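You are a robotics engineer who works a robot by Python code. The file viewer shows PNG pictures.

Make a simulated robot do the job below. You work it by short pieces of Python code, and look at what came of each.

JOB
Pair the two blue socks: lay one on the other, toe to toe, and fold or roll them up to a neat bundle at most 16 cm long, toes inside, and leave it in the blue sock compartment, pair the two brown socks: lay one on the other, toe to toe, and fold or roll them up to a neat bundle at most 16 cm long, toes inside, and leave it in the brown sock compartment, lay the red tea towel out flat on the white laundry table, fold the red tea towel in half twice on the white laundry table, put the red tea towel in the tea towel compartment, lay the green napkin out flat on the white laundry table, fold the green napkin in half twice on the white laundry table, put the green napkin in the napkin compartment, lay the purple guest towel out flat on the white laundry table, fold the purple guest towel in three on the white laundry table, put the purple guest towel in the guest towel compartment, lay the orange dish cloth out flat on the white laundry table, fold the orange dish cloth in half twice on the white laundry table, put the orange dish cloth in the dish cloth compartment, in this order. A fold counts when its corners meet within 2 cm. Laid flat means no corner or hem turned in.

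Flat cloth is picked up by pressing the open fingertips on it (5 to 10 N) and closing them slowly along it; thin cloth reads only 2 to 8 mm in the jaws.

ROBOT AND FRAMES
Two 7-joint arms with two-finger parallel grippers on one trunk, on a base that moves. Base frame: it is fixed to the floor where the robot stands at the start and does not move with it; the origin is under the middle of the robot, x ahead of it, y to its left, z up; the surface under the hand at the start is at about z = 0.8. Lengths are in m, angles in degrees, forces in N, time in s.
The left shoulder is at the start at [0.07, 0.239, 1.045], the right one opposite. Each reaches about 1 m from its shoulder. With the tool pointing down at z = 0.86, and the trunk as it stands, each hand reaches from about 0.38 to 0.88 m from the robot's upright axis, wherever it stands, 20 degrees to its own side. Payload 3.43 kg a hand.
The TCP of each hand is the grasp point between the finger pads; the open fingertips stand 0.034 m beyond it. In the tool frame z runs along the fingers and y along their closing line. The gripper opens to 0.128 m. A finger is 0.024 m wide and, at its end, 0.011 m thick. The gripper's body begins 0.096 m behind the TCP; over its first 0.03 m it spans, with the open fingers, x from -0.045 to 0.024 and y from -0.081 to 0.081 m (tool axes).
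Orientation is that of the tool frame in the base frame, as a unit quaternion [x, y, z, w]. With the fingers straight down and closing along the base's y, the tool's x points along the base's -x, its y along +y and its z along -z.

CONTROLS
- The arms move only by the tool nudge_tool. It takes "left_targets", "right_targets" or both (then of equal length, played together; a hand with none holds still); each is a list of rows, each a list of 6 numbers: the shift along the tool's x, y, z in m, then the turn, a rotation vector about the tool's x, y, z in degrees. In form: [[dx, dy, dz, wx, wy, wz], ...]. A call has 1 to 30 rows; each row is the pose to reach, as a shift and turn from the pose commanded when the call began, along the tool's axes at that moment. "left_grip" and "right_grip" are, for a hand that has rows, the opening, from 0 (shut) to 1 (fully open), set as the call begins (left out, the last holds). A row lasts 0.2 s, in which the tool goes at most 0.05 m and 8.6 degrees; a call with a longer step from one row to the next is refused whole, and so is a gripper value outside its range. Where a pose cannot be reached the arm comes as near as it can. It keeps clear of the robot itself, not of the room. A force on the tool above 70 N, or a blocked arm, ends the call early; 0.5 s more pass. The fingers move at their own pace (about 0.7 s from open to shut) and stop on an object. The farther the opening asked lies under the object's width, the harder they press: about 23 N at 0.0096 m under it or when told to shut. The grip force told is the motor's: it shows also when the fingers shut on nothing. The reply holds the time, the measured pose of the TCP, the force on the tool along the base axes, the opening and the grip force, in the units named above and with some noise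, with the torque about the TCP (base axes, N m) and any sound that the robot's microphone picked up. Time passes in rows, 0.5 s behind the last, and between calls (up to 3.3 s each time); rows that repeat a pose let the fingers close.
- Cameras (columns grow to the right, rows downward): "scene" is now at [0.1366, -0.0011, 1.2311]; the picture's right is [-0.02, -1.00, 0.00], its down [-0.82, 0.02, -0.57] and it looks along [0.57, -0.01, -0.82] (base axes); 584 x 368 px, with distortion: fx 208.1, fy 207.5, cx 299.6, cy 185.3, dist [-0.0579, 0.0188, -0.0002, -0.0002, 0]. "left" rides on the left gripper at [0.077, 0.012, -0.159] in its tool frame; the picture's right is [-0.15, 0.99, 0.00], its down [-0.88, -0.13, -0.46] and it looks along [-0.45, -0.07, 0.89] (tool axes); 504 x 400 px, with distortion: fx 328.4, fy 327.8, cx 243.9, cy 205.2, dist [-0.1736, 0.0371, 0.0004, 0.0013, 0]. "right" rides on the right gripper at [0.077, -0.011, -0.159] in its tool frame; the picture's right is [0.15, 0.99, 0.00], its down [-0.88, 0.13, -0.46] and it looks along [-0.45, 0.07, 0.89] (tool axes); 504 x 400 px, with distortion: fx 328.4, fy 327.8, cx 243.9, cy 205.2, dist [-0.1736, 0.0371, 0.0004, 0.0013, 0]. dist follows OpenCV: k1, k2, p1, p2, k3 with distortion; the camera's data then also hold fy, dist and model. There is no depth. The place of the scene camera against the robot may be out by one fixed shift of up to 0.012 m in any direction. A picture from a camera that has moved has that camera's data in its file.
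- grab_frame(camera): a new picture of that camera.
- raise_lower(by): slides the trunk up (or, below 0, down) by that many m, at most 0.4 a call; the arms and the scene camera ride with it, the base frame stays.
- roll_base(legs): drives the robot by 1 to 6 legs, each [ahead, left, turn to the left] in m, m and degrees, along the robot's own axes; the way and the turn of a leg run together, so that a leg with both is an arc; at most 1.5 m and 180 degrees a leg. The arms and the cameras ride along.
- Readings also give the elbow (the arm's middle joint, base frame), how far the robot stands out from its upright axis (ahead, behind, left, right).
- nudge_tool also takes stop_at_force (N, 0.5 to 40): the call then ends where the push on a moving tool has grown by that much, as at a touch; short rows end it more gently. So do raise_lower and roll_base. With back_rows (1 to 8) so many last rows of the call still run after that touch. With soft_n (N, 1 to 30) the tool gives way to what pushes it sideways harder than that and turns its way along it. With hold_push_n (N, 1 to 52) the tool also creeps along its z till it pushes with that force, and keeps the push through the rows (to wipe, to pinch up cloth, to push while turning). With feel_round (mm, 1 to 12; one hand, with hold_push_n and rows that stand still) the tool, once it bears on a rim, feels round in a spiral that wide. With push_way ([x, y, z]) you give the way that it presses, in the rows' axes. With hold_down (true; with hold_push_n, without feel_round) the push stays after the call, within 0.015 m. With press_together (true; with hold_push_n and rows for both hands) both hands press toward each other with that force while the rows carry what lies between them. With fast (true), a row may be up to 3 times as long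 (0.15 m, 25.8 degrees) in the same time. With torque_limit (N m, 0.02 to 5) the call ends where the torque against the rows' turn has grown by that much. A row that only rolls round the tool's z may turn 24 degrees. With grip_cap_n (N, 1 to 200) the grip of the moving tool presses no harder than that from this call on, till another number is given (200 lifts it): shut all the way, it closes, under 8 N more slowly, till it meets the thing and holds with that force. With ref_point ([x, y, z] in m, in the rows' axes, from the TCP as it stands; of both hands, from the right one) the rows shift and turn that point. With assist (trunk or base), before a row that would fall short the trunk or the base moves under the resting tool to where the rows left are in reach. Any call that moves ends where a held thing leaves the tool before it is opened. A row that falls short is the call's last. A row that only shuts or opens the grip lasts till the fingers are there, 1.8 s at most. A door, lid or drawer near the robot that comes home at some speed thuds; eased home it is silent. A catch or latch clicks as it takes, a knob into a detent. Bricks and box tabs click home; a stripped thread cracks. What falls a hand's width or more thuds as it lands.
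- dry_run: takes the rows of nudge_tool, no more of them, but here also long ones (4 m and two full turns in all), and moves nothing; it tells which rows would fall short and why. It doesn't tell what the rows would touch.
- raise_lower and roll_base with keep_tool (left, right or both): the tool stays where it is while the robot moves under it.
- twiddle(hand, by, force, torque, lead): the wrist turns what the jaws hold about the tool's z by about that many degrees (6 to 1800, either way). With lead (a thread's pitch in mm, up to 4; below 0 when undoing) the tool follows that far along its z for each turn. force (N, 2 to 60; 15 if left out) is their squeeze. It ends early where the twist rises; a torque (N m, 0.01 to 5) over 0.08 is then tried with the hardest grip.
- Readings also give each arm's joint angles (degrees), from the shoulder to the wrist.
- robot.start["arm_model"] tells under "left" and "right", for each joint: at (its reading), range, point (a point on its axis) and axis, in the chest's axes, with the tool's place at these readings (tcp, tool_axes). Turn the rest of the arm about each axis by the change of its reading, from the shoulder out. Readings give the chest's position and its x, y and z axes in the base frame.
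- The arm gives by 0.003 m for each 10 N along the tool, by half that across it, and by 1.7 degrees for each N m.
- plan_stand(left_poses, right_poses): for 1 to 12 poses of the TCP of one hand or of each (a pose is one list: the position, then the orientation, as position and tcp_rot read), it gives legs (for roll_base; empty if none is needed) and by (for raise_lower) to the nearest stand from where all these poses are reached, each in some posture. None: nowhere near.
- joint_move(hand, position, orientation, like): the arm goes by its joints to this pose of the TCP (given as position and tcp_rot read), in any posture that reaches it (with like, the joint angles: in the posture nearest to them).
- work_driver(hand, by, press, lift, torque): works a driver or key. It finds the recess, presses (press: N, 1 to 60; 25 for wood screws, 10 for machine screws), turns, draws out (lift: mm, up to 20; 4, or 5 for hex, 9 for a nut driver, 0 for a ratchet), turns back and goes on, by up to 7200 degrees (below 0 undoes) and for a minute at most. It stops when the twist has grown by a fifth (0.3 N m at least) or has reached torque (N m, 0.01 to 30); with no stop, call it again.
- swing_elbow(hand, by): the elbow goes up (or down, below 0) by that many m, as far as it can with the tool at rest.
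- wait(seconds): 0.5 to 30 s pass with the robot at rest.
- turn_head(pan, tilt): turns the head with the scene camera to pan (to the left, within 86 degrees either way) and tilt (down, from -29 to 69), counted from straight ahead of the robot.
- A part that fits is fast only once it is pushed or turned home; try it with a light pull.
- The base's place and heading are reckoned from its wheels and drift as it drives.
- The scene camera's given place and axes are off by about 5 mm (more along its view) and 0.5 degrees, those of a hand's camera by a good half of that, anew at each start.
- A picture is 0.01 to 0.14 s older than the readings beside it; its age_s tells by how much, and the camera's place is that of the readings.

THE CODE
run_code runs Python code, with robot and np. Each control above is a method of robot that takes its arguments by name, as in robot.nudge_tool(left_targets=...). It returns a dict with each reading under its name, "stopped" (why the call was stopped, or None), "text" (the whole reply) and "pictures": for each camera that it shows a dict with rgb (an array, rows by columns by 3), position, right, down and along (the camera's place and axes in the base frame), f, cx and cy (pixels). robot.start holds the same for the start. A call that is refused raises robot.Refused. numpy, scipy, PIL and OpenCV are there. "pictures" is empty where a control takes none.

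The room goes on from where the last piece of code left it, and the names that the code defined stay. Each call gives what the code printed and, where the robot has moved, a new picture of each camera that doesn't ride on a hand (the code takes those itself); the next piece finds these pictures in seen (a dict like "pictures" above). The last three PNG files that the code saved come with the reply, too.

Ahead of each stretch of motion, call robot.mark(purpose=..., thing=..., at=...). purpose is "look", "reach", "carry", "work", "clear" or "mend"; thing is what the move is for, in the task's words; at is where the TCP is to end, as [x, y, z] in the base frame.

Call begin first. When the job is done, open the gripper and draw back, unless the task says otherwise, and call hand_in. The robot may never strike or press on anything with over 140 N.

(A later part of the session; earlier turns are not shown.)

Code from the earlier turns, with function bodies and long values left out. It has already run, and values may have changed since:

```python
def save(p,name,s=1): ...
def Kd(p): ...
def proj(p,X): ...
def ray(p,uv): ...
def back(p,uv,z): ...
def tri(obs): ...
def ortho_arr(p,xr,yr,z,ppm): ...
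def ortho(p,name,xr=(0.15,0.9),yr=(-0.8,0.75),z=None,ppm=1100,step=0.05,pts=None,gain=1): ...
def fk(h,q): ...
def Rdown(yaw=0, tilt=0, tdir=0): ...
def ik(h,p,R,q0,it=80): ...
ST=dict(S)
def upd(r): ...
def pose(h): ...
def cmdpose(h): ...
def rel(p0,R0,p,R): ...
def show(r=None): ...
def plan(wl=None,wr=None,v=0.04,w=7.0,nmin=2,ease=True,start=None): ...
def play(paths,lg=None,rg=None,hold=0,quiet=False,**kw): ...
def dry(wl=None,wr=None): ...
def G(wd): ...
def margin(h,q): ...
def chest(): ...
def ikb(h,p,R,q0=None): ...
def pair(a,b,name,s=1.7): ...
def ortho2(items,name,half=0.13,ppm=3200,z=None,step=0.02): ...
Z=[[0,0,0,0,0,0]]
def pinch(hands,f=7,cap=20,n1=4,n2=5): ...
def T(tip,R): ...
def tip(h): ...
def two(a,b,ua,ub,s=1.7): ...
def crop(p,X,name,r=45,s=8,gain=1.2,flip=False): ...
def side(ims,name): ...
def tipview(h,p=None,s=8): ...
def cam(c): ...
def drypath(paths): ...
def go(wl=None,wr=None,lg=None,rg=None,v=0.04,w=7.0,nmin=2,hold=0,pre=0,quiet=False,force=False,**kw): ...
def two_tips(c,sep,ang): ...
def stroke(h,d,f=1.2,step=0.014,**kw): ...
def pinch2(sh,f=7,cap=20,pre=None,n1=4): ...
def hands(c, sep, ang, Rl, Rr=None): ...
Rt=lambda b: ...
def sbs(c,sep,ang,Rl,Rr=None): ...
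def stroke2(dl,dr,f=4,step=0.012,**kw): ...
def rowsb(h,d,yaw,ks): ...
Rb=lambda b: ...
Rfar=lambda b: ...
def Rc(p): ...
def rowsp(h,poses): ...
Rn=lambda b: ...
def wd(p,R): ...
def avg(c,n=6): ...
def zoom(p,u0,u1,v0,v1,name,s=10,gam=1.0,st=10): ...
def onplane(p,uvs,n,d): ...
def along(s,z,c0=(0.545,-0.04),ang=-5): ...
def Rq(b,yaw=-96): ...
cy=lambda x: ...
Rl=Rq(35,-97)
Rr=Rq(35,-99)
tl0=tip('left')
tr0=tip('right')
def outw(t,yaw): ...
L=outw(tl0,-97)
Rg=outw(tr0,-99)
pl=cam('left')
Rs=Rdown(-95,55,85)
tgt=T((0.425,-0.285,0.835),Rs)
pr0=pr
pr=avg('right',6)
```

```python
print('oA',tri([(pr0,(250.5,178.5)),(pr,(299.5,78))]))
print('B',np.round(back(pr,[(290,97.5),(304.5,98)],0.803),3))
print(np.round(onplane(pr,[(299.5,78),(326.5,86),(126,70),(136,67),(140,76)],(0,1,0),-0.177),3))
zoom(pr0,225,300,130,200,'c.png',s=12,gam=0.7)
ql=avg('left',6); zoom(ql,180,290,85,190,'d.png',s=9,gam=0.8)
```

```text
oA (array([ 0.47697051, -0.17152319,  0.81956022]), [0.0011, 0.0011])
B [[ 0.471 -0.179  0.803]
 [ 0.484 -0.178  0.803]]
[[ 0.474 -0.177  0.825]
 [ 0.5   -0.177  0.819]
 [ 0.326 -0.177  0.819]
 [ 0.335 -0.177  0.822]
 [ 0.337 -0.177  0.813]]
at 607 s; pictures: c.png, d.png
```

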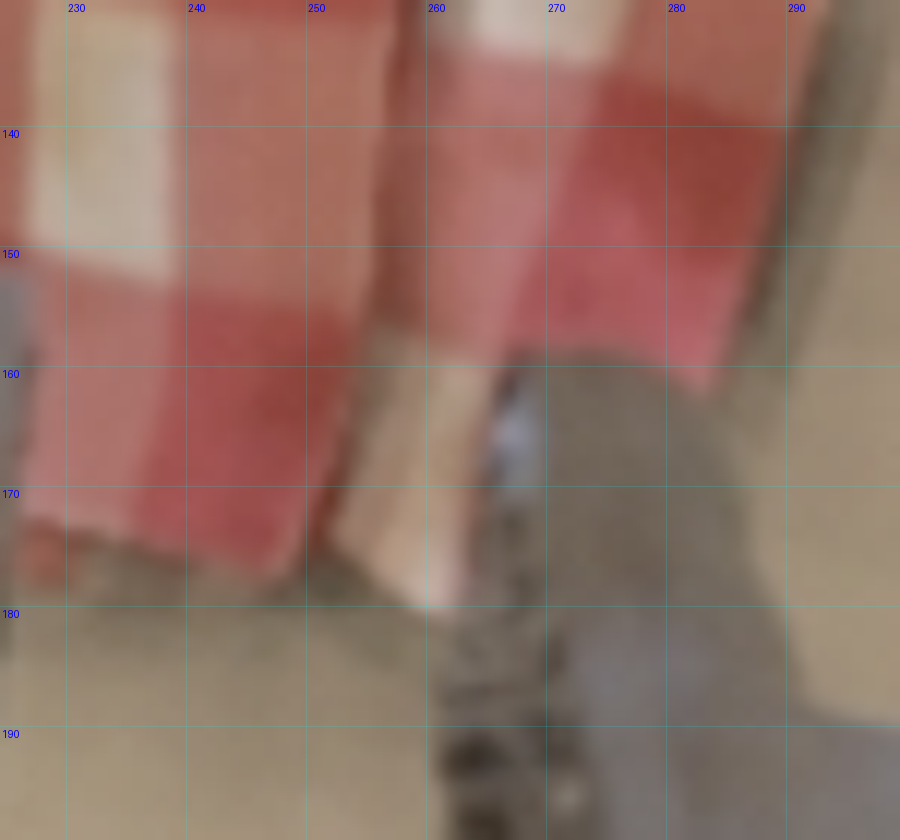

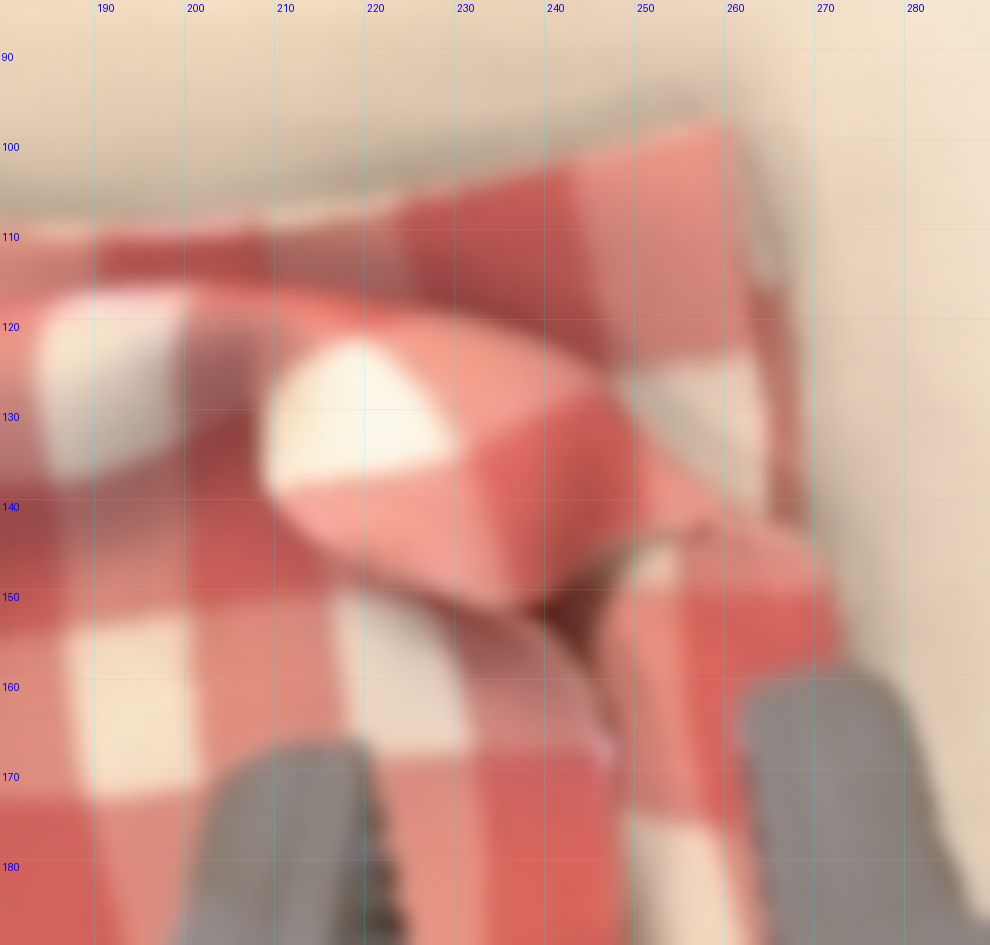

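```python
Rl=Rq(3,-96); Rr=Rq(3,-100)
L=[T((0.505,0.014,0.86),Rl),T((0.502,0.010,0.845),Rl)]; Rg=[T((0.455,-0.22,0.875),Rdown(-98,25,90)),T((0.485,-0.158,0.845),Rr)]
robot.mark(purpose='mend',thing='red tea towel',at=[float(v) for v in Rg[-1][0]])
r=go(L,Rg,lg=G(0.02),rg=G(0.046),v=0.04,w=8)
pl=cam('left'); pr=cam('right'); pair(pl,pr,'h.png'); ortho2([(pl,(0.49,0.01)),(pr,(0.47,-0.15))],'o.png',half=0.06,ppm=7000,z=0.812,step=0.01)
```

```text
t 609.0 stopped: None | chest [-0.0835, -0.0503, 1.3576] base [-0.0885, -0.0507, -0.4]
  left [0.5039, 0.0105, 0.8794] q [0.745, 0.667, -0.02, -0.018] F [0.4, -0.8, 0.3] w 0.0201 gf 0.1 J [65.3, 19.9, -89.3, 85.5, 69.7, -81.9, -29.2]
  right [0.4862, -0.1573, 0.8775] q [0.766, 0.643, -0.016, -0.021] F [-0.5, 0.6, 0.6] w 0.0456 gf 0.0 J [78.1, 24.2, -110.3, 91.8, -99.6, 65.9, -9.2]
  >> left joints allow a turn about the tool's z of: [140.0, -230.0] / right joints allow a turn about the tool's z of: [180.0, -160.0]
at 609 s; pictures: scene, h.png, o.png
```

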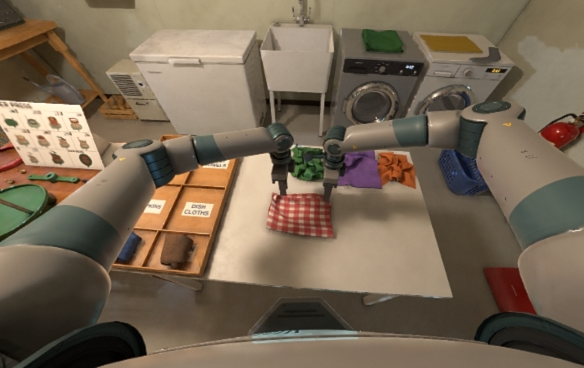

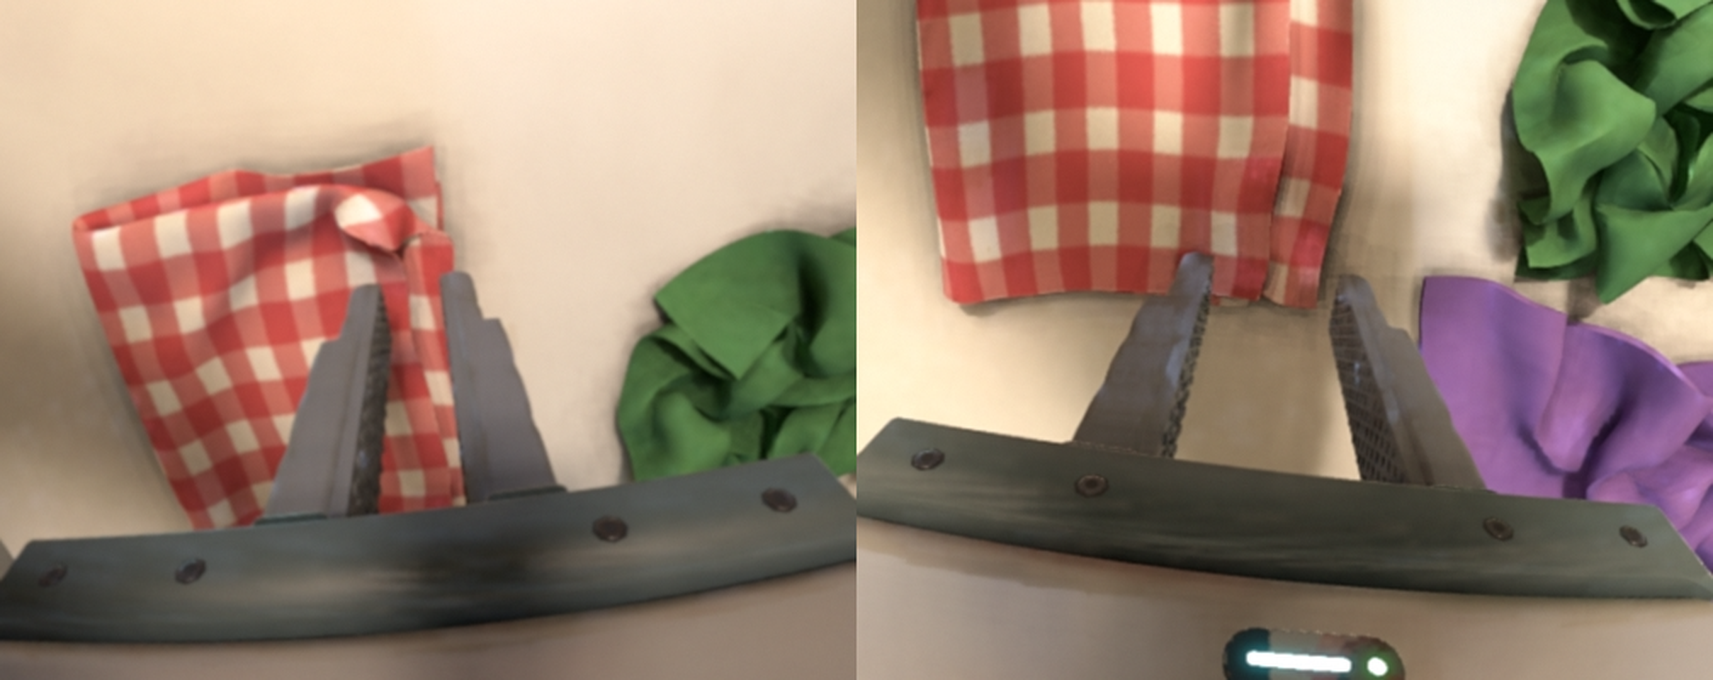

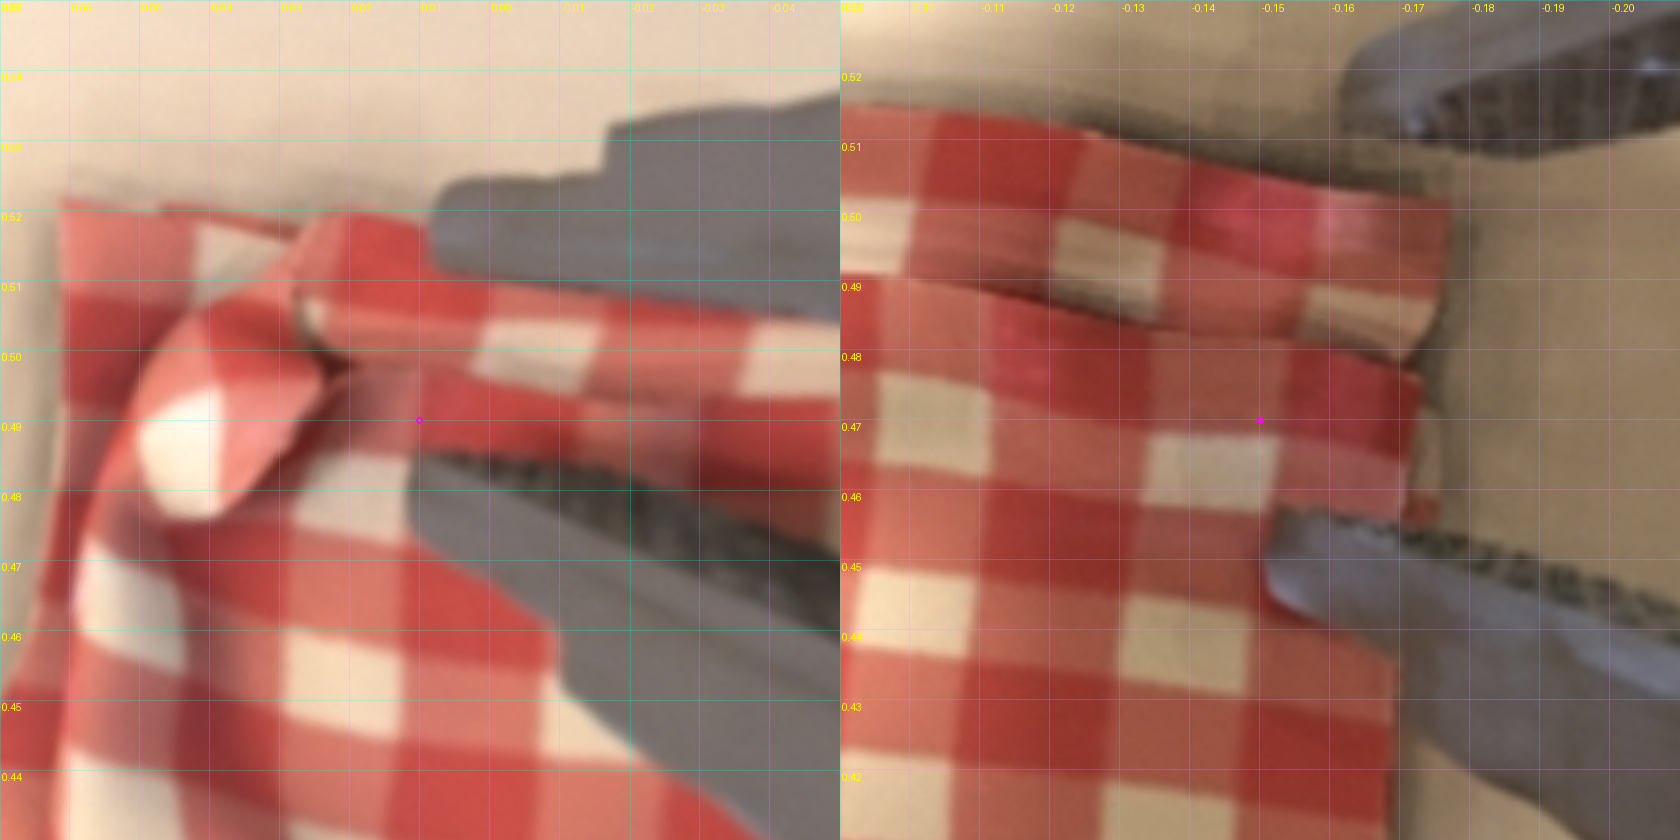

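```python
robot.mark(purpose='mend',thing='red tea towel',at=[0.503,0.008,0.838])
r=go([T((0.503,0.009,0.808),Rl)],None,v=0.012,quiet=True)
r=upd(robot.nudge_tool(left_targets=Z*4,hold_push_n=4)); print(ST['left_position'],ST['left_contact_force'],ST['left_torque'])
pl0=cam('left')
r=upd(robot.nudge_tool(left_targets=Z*4,hold_push_n=4,left_grip=G(0.003),grip_cap_n=14,hold_down=True)); print(ST['left_position'],ST['left_contact_force'],ST['left_torque'],ST['left_width'])
pl=cam('left'); pr=cam('right'); side([zoom(pl0,170,310,80,230,None,s=6),zoom(pl,170,310,80,230,None,s=6)],'c.png')
ortho(pr,'o.png',xr=(0.30,0.54),yr=(-0.21,-0.03),ppm=4000,z=0.81,step=0.01)
```

```text
[0.5051, 0.0086, 0.8385] [-0.2, 1.4, 4.3] [0.02, 0.03, 0.02]
[0.5051, 0.0071, 0.8399] [0.0, -0.2, 1.7] [0.02, 0.04, 0.01] 0.0015
at 613 s; pictures: scene, c.png, o.png
```

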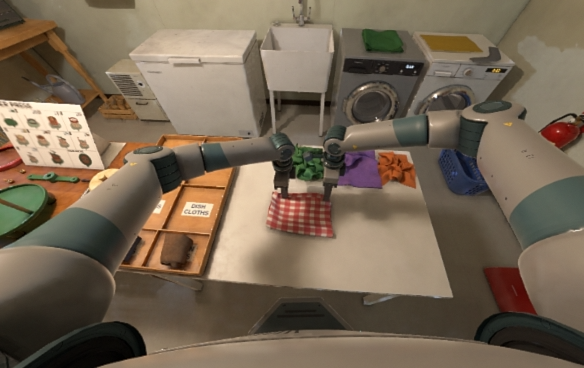

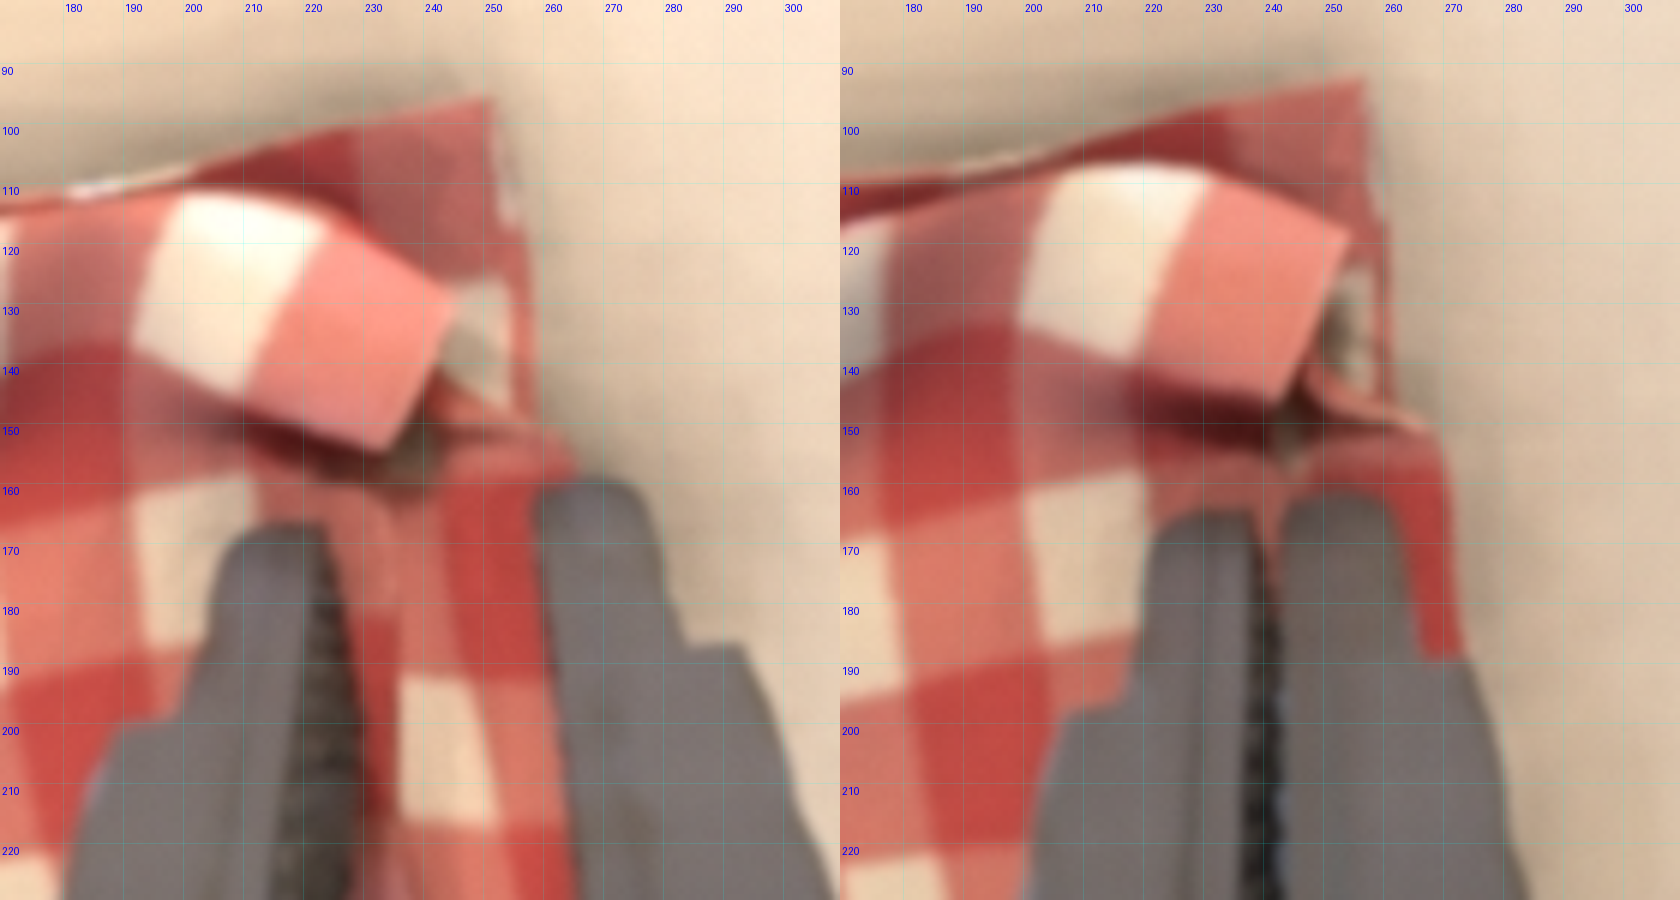

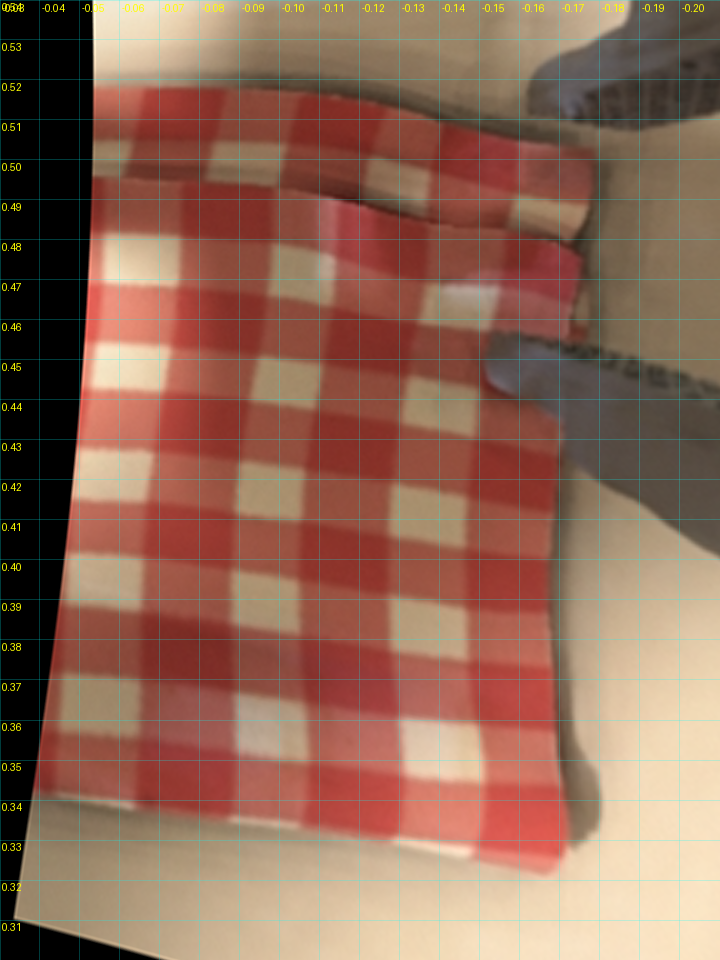

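```python
Rr=Rq(0,-100)
robot.mark(purpose='mend',thing='red tea towel',at=[0.485,-0.158,0.8415])
r=go(None,[T((0.485,-0.157,0.8078),Rr)],v=0.012,quiet=True)
pr0=cam('right'); print(tip('right'),ST['right_contact_force'])
r=upd(robot.nudge_tool(right_targets=Z*4,right_grip=0,grip_cap_n=14)); show(r)
pr=cam('right'); side([zoom(pr0,180,320,60,220,None,s=6,gam=0.8),zoom(pr,180,320,60,220,None,s=6,gam=0.8)],'c.png')
```

```text
[ 0.48445629 -0.15684792  0.81010007] [-0.4, 1.0, -0.4]
t 616.6 stopped: None | chest [-0.0841, -0.0493, 1.3559] base [-0.0885, -0.0507, -0.4]
  left [0.505, 0.0071, 0.84] q [0.743, 0.669, -0.016, -0.02] F [-0.1, 0.2, 1.5] w 0.0015 gf 0.1 J [63.3, 18.2, -91.5, 81.0, 68.2, -78.3, -30.2]
  right [0.4842, -0.1573, 0.8443] q [0.766, 0.643, 0.001, -0.002] F [-0.1, -0.2, 0.3] w 0.0032 gf 14.7 J [75.3, 23.5, -111.8, 91.0, -105.7, 63.1, -6.4]
  >> right joints allow a turn about the tool's z of: [220.0, -160.0]
at 617 s; pictures: scene, c.png
```

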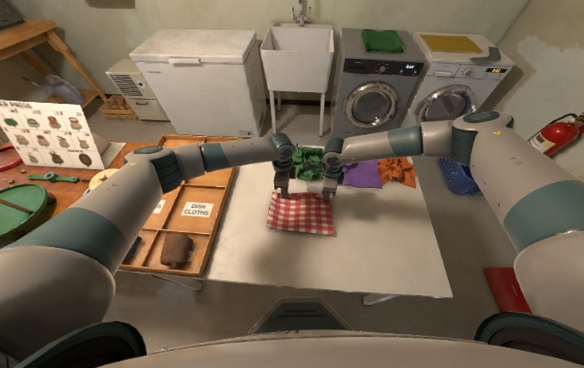

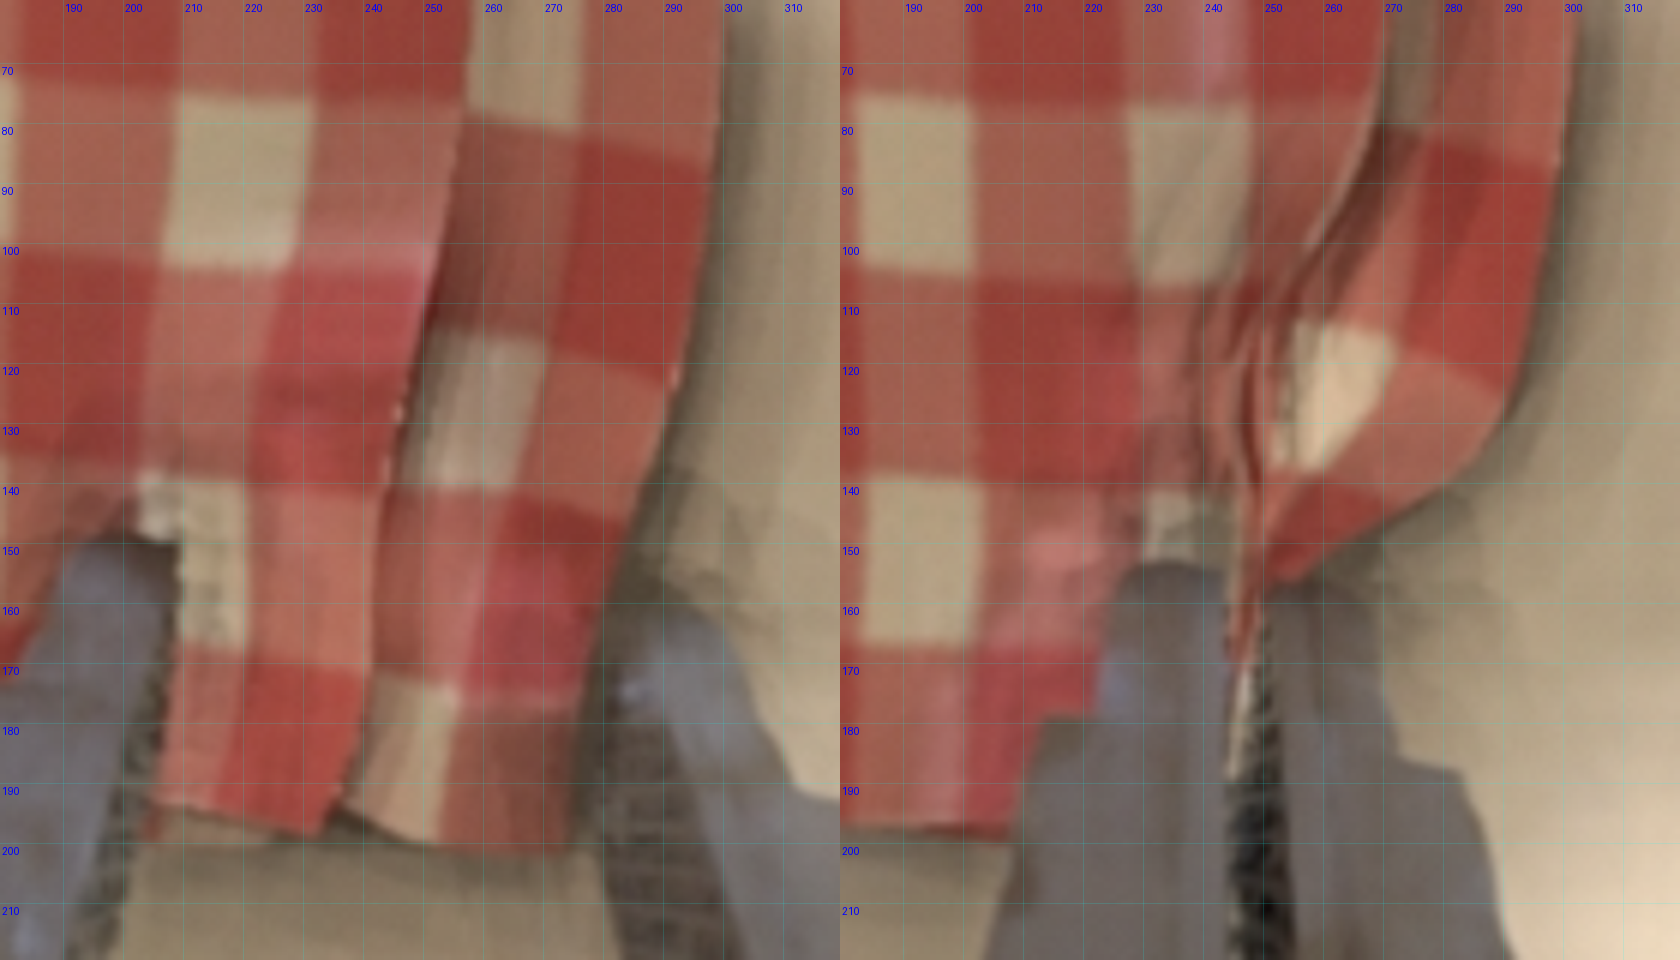

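```python
t0=tip('right')
Rg=[T(t0+[-0.003,0,0.012],Rq(4,-100)),T(t0+[-0.032,0,0.016],Rq(10,-100))]
robot.mark(purpose='mend',thing='red tea towel',at=[float(v) for v in Rg[-1][0]])
r=go(None,Rg,v=0.012)
pr=avg('right',5); zoom(pr,150,340,40,220,'c.png',s=6,gam=0.8); ortho(pr,'o.png',xr=(0.30,0.54),yr=(-0.21,-0.03),ppm=4000,z=0.803,step=0.01)
```

```text
t 618.0 stopped: None | chest [-0.0839, -0.0492, 1.3559] base [-0.0885, -0.0507, -0.4]
  left [0.505, 0.0069, 0.84] q [0.743, 0.669, -0.017, -0.019] F [-1.0, -0.3, 1.3] w 0.0016 gf 0.1 J [63.3, 18.2, -91.4, 81.0, 68.2, -78.3, -30.3]
  right [0.4592, -0.1567, 0.858] q [0.762, 0.641, -0.058, -0.066] F [-0.8, 1.0, -0.7] w 0.0032 gf 14.3 J [75.3, 24.1, -109.3, 89.5, -94.1, 67.3, -13.6]
  >> right joints allow a turn about the tool's z of: [190.0, -150.0]
at 618 s; pictures: scene, c.png, o.png
```

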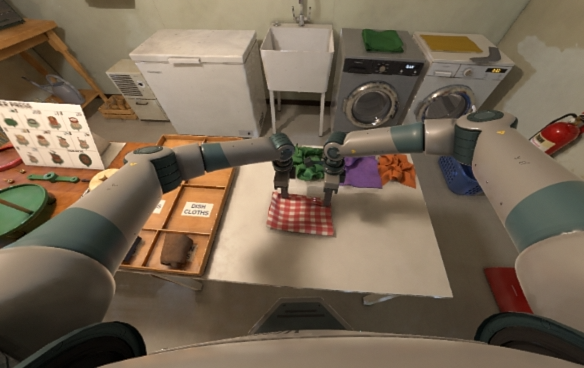

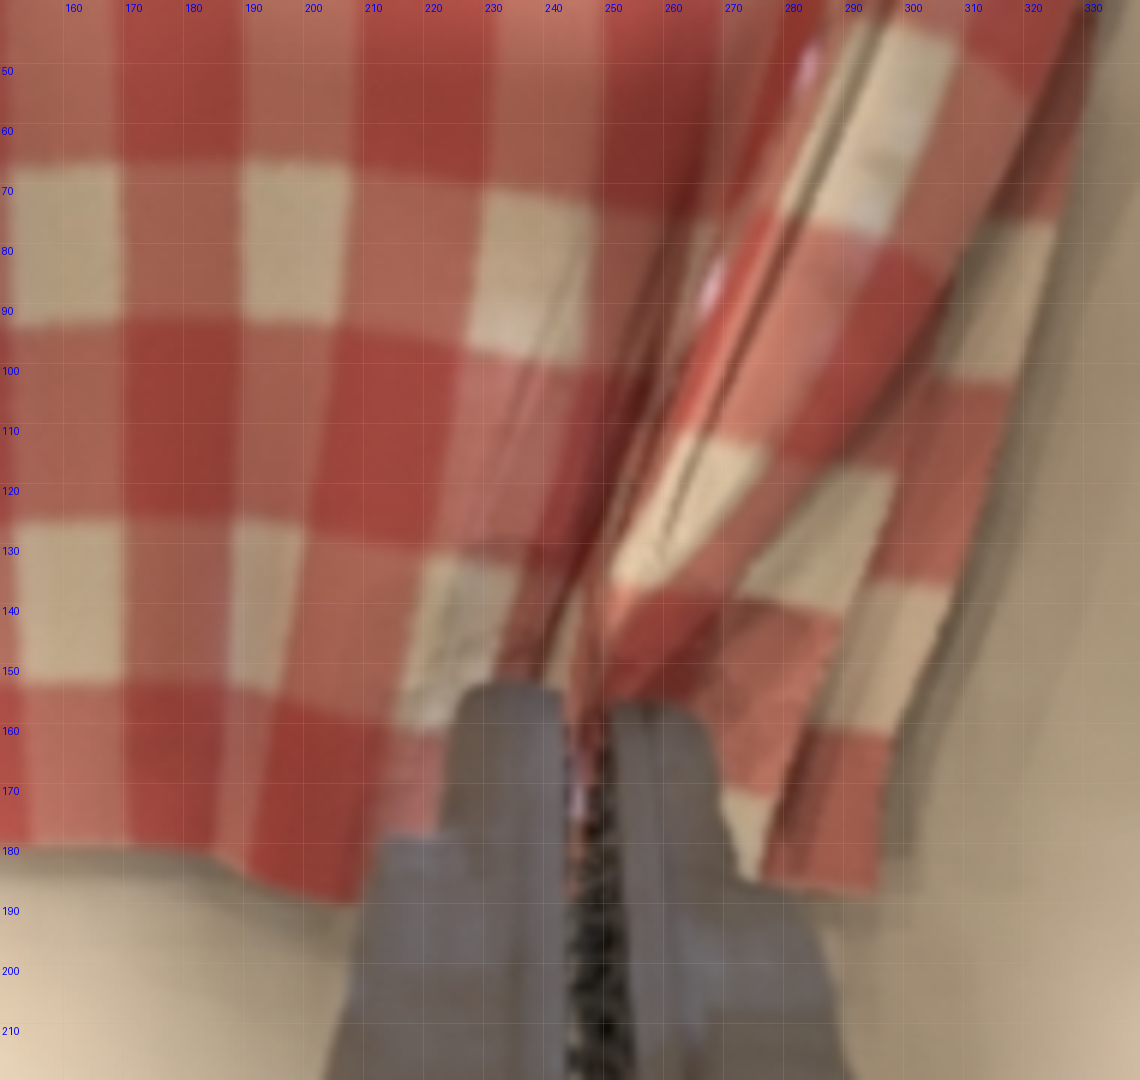

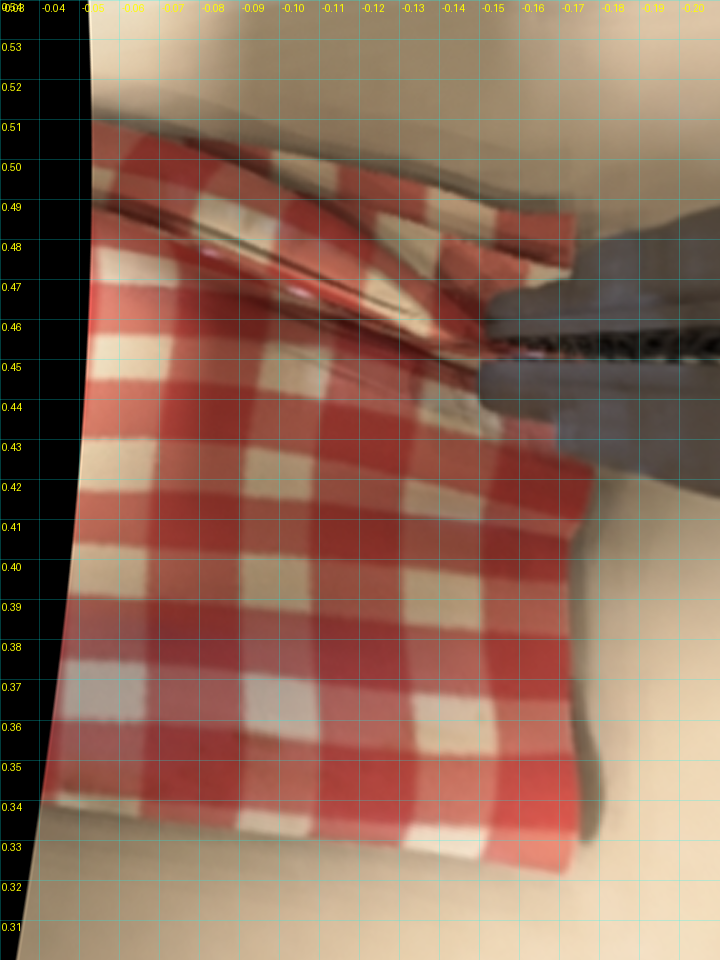

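```python
Rl=Rq(0,-96)
t0=tip('left')
robot.mark(purpose='mend',thing='red tea towel',at=[0.506,0.004,0.841])
r=go([T(t0+[0,0,0.012],Rl),T((0.506,0.006,0.824),Rl),T((0.506,0.006,0.807),Rl)],None,lg=G(0.046),v=0.009,quiet=True,pre=0)
pl0=cam('left'); print(tip('left'),ST['left_contact_force'])
ortho2([(pl0,(0.49,0.01))],'o.png',half=0.06,ppm=7000,z=0.808,step=0.01)
```

```text
[0.5058 0.0074 0.8068] [0.6, -0.3, 0.1]
at 620 s; pictures: scene, o.png
```

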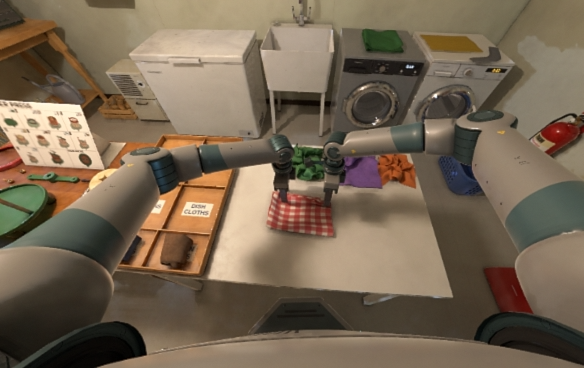

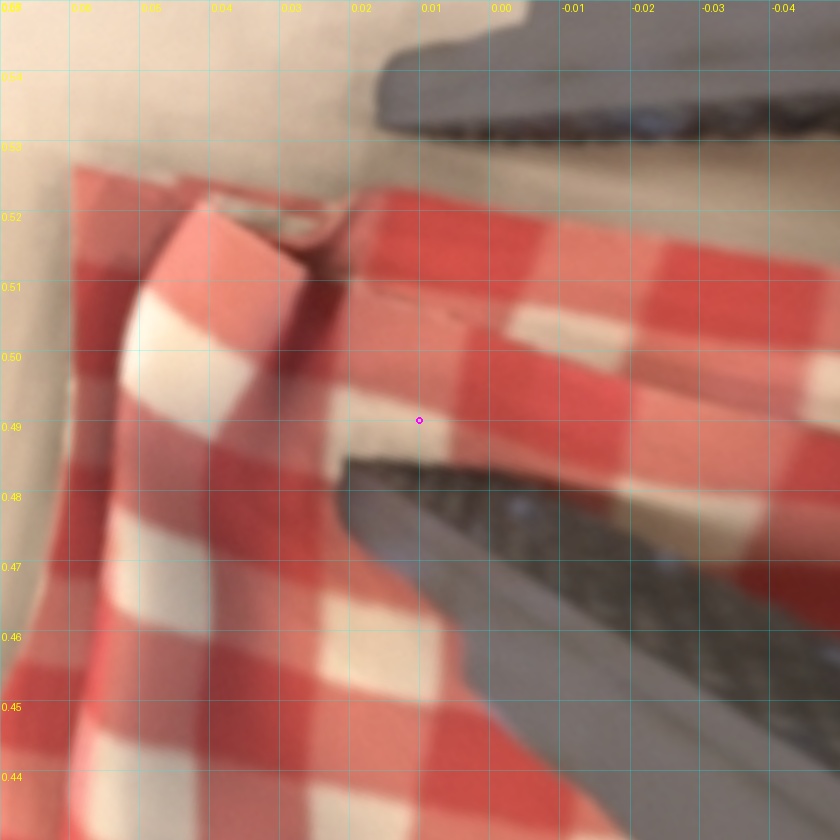

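```python
r=upd(robot.nudge_tool(left_targets=Z*4,left_grip=0,grip_cap_n=14)); print(ST['left_width'],ST['left_finger_force'])
pl0=cam('left')
tl0=tip('left'); tr0=tip('right')
if ST['left_width']>0.0012:
    robot.mark(purpose='mend',thing='red tea towel',at=[0.41,-0.155,0.93])
    r=go([T(tl0+[-0.008,0.001,0.022],Rq(3,-97)),T((0.47,0.012,0.865),Rq(8,-98))],[T(tr0+[-0.002,0,0.012],Rq(10,-100)),T((0.438,-0.155,0.865),Rq(10,-100))],v=0.014)
pl=cam('left'); pr=cam('right'); pair(pl,pr,'h.png'); zoom(pl0,170,310,80,230,'c.png',s=6)
```

```text
0.0 0.8
at 625 s; pictures: scene, h.png, c.png
```

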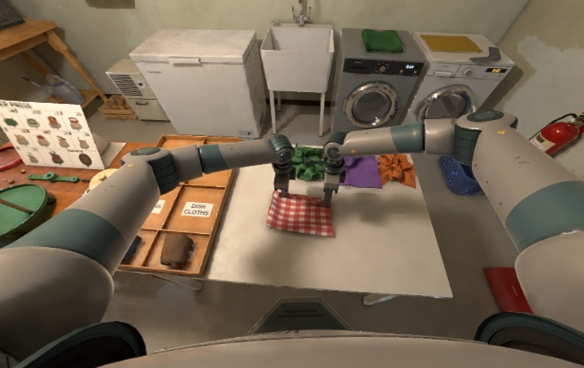

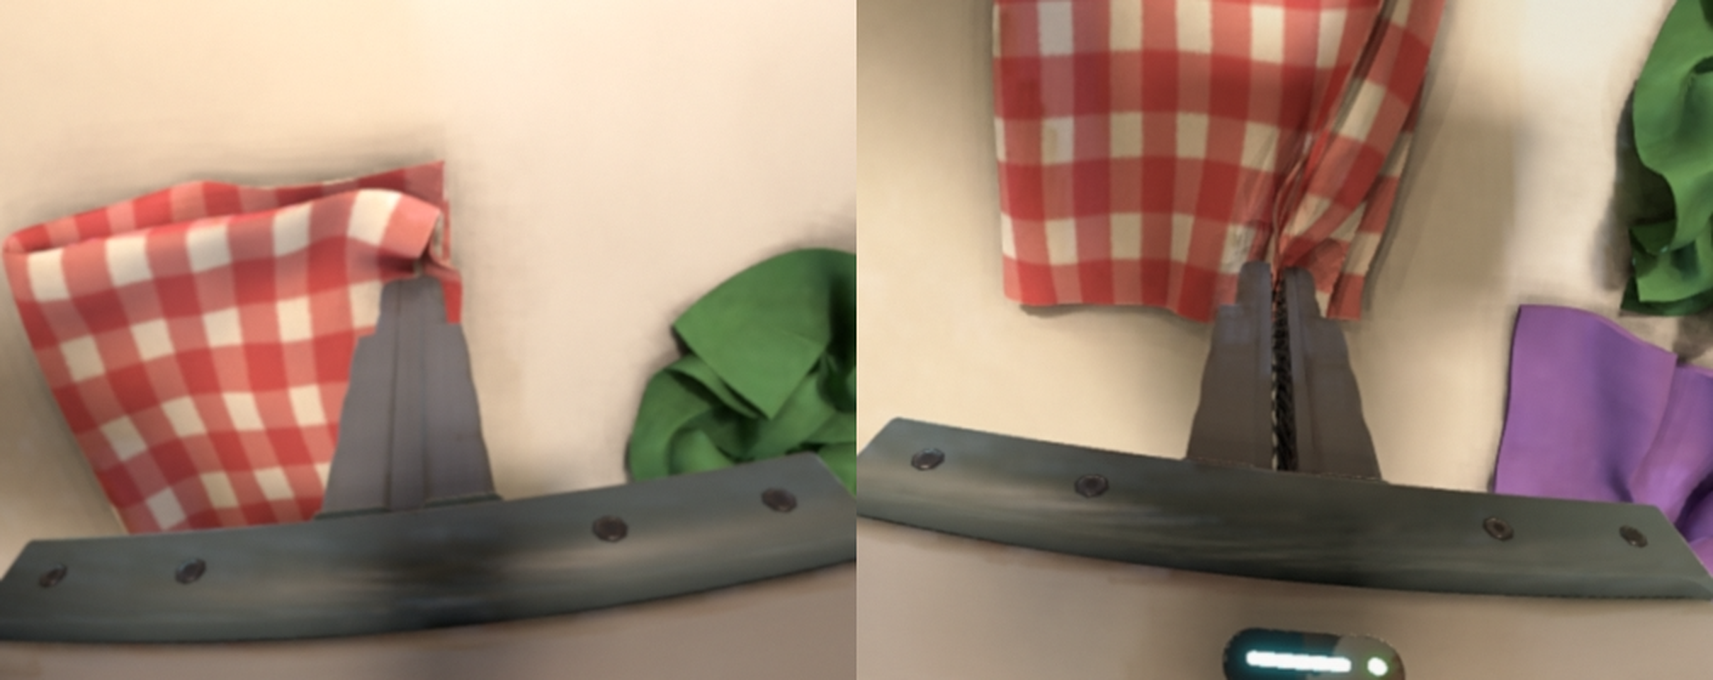

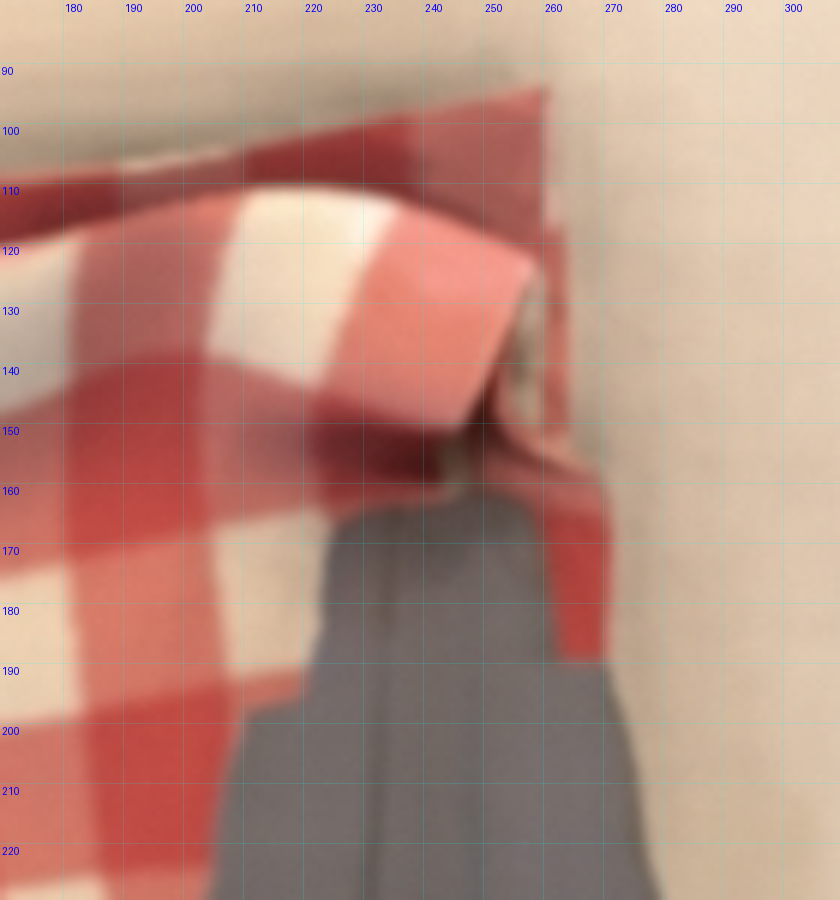

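```python
Rl=Rq(0,-98)
t0=tip('left')
robot.mark(purpose='mend',thing='red tea towel',at=[0.472,0.009,0.838])
r=go([T(t0+[-0.002,0,0.016],Rl),T((0.473,0.009,0.826),Rl),T((0.472,0.009,0.807),Rl)],None,lg=G(0.046),v=0.014,quiet=True)
r=pinch(['left'],f=6,cap=18)
pl=cam('left'); pr=cam('right'); pair(pl,pr,'h.png')
```

```text
pressed [('left', [0.4729, 0.0104, 0.8389], [-1.1, 1.5, 6.3])]
t 630.8 stopped: None | chest [-0.0841, -0.0498, 1.3559] base [-0.0885, -0.0507, -0.4]
  left [0.4734, 0.0103, 0.8388] q [0.755, 0.655, 0.001, 0.003] F [1.4, 0.0, 6.6] w 0.0025 gf 23.2 J [61.6, 21.2, -92.1, 90.3, 62.6, -77.9, -25.3]
  right [0.4606, -0.1577, 0.8591] q [0.762, 0.641, -0.059, -0.065] F [0.5, -0.2, -0.1] w 0.0032 gf 14.3 J [75.3, 24.1, -109.3, 89.4, -94.0, 67.4, -13.7]
  >> left joints allow a turn about the tool's z of: [150.0, -250.0]
at 631 s; pictures: scene, h.png
```

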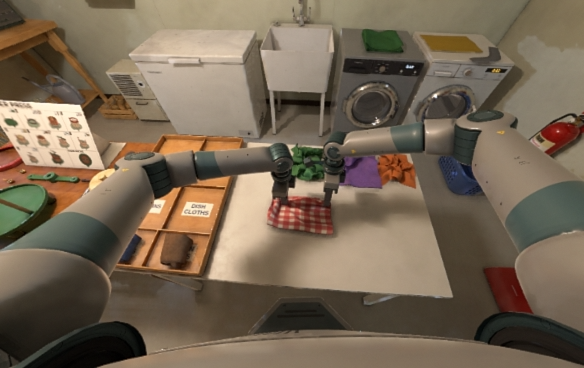

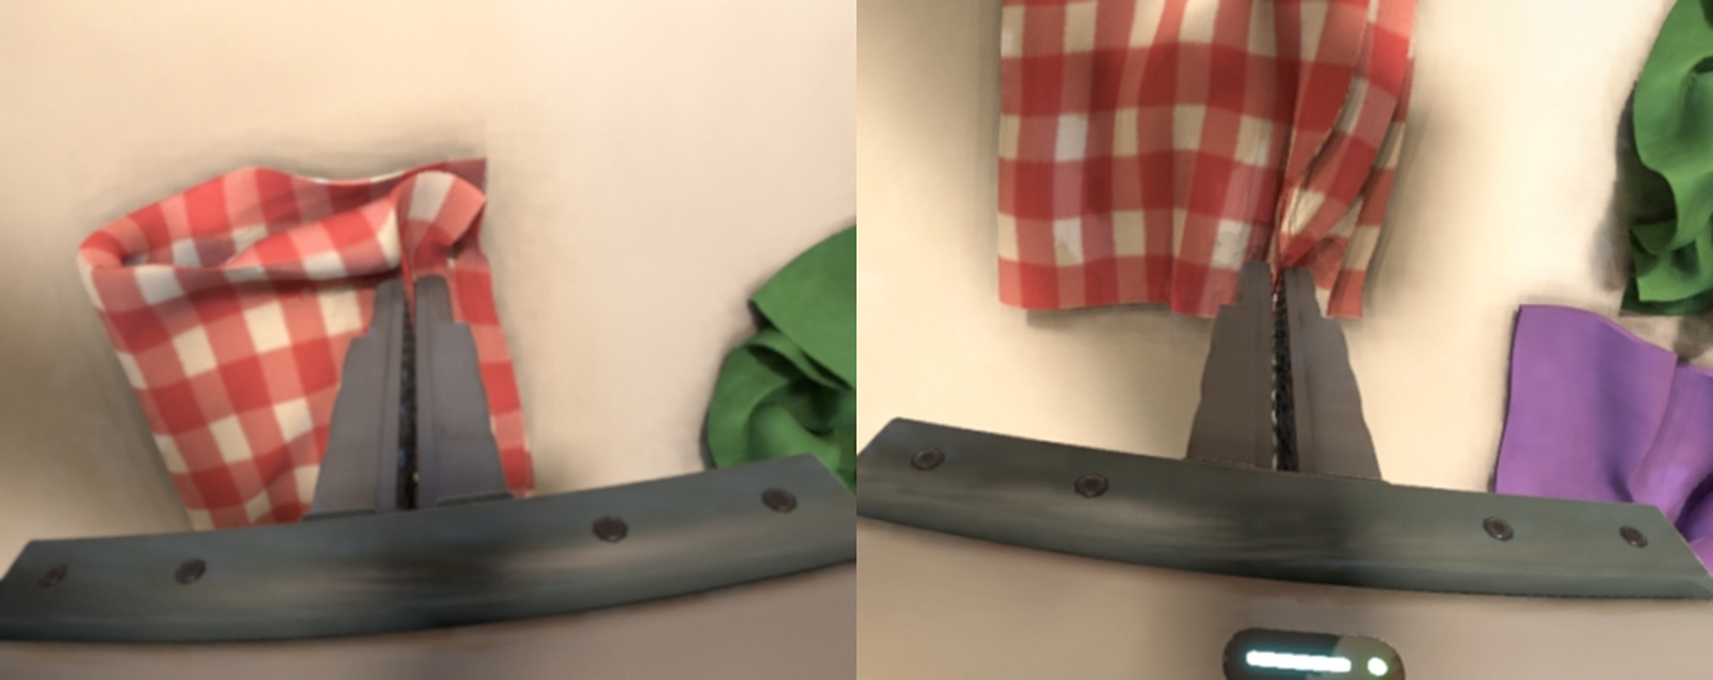

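```python
L=[T((0.462,0.009,0.835),Rq(0,-98)),T((0.42,0.011,0.88),Rq(0,-98)),T((0.36,0.016,0.905),Rq(0,-98))]
Rg=[T((0.445,-0.156,0.85),Rq(8,-100)),T((0.395,-0.152,0.905),Rq(4,-100)),T((0.325,-0.146,0.935),Rq(0,-100))]
robot.mark(purpose='mend',thing='red tea towel',at=[float(v) for v in Rg[-1][0]])
r=go(L,Rg,v=0.02)
ps=cam('scene'); pl=cam('left'); pr=cam('right'); pair(pl,pr,'h.png'); ortho2([(pl,(0.44,0.01)),(pr,(0.41,-0.14))],'o.png',half=0.11,ppm=3800,z=0.803,step=0.01)
```

```text
t 633.7 stopped: None | chest [-0.0842, -0.0496, 1.3555] base [-0.0885, -0.0507, -0.4]
  left [0.3599, 0.0142, 0.9386] q [0.755, 0.656, -0.003, -0.002] F [0.1, -0.3, -0.3] w 0.0025 gf 22.9 J [65.1, 26.9, -90.6, 118.9, 65.0, -90.2, -5.7]
  right [0.3235, -0.1449, 0.9679] q [0.768, 0.64, 0.0, -0.004] F [-0.9, 0.4, -0.4] w 0.0032 gf 14.3 J [84.3, 28.3, -111.4, 128.8, -109.7, 74.5, 24.2]
  >> left joints allow a turn about the tool's z of: [180.0, -190.0] / right joints allow a turn about the tool's z of: [160.0, -210.0]
at 634 s; pictures: scene, h.png, o.png
```

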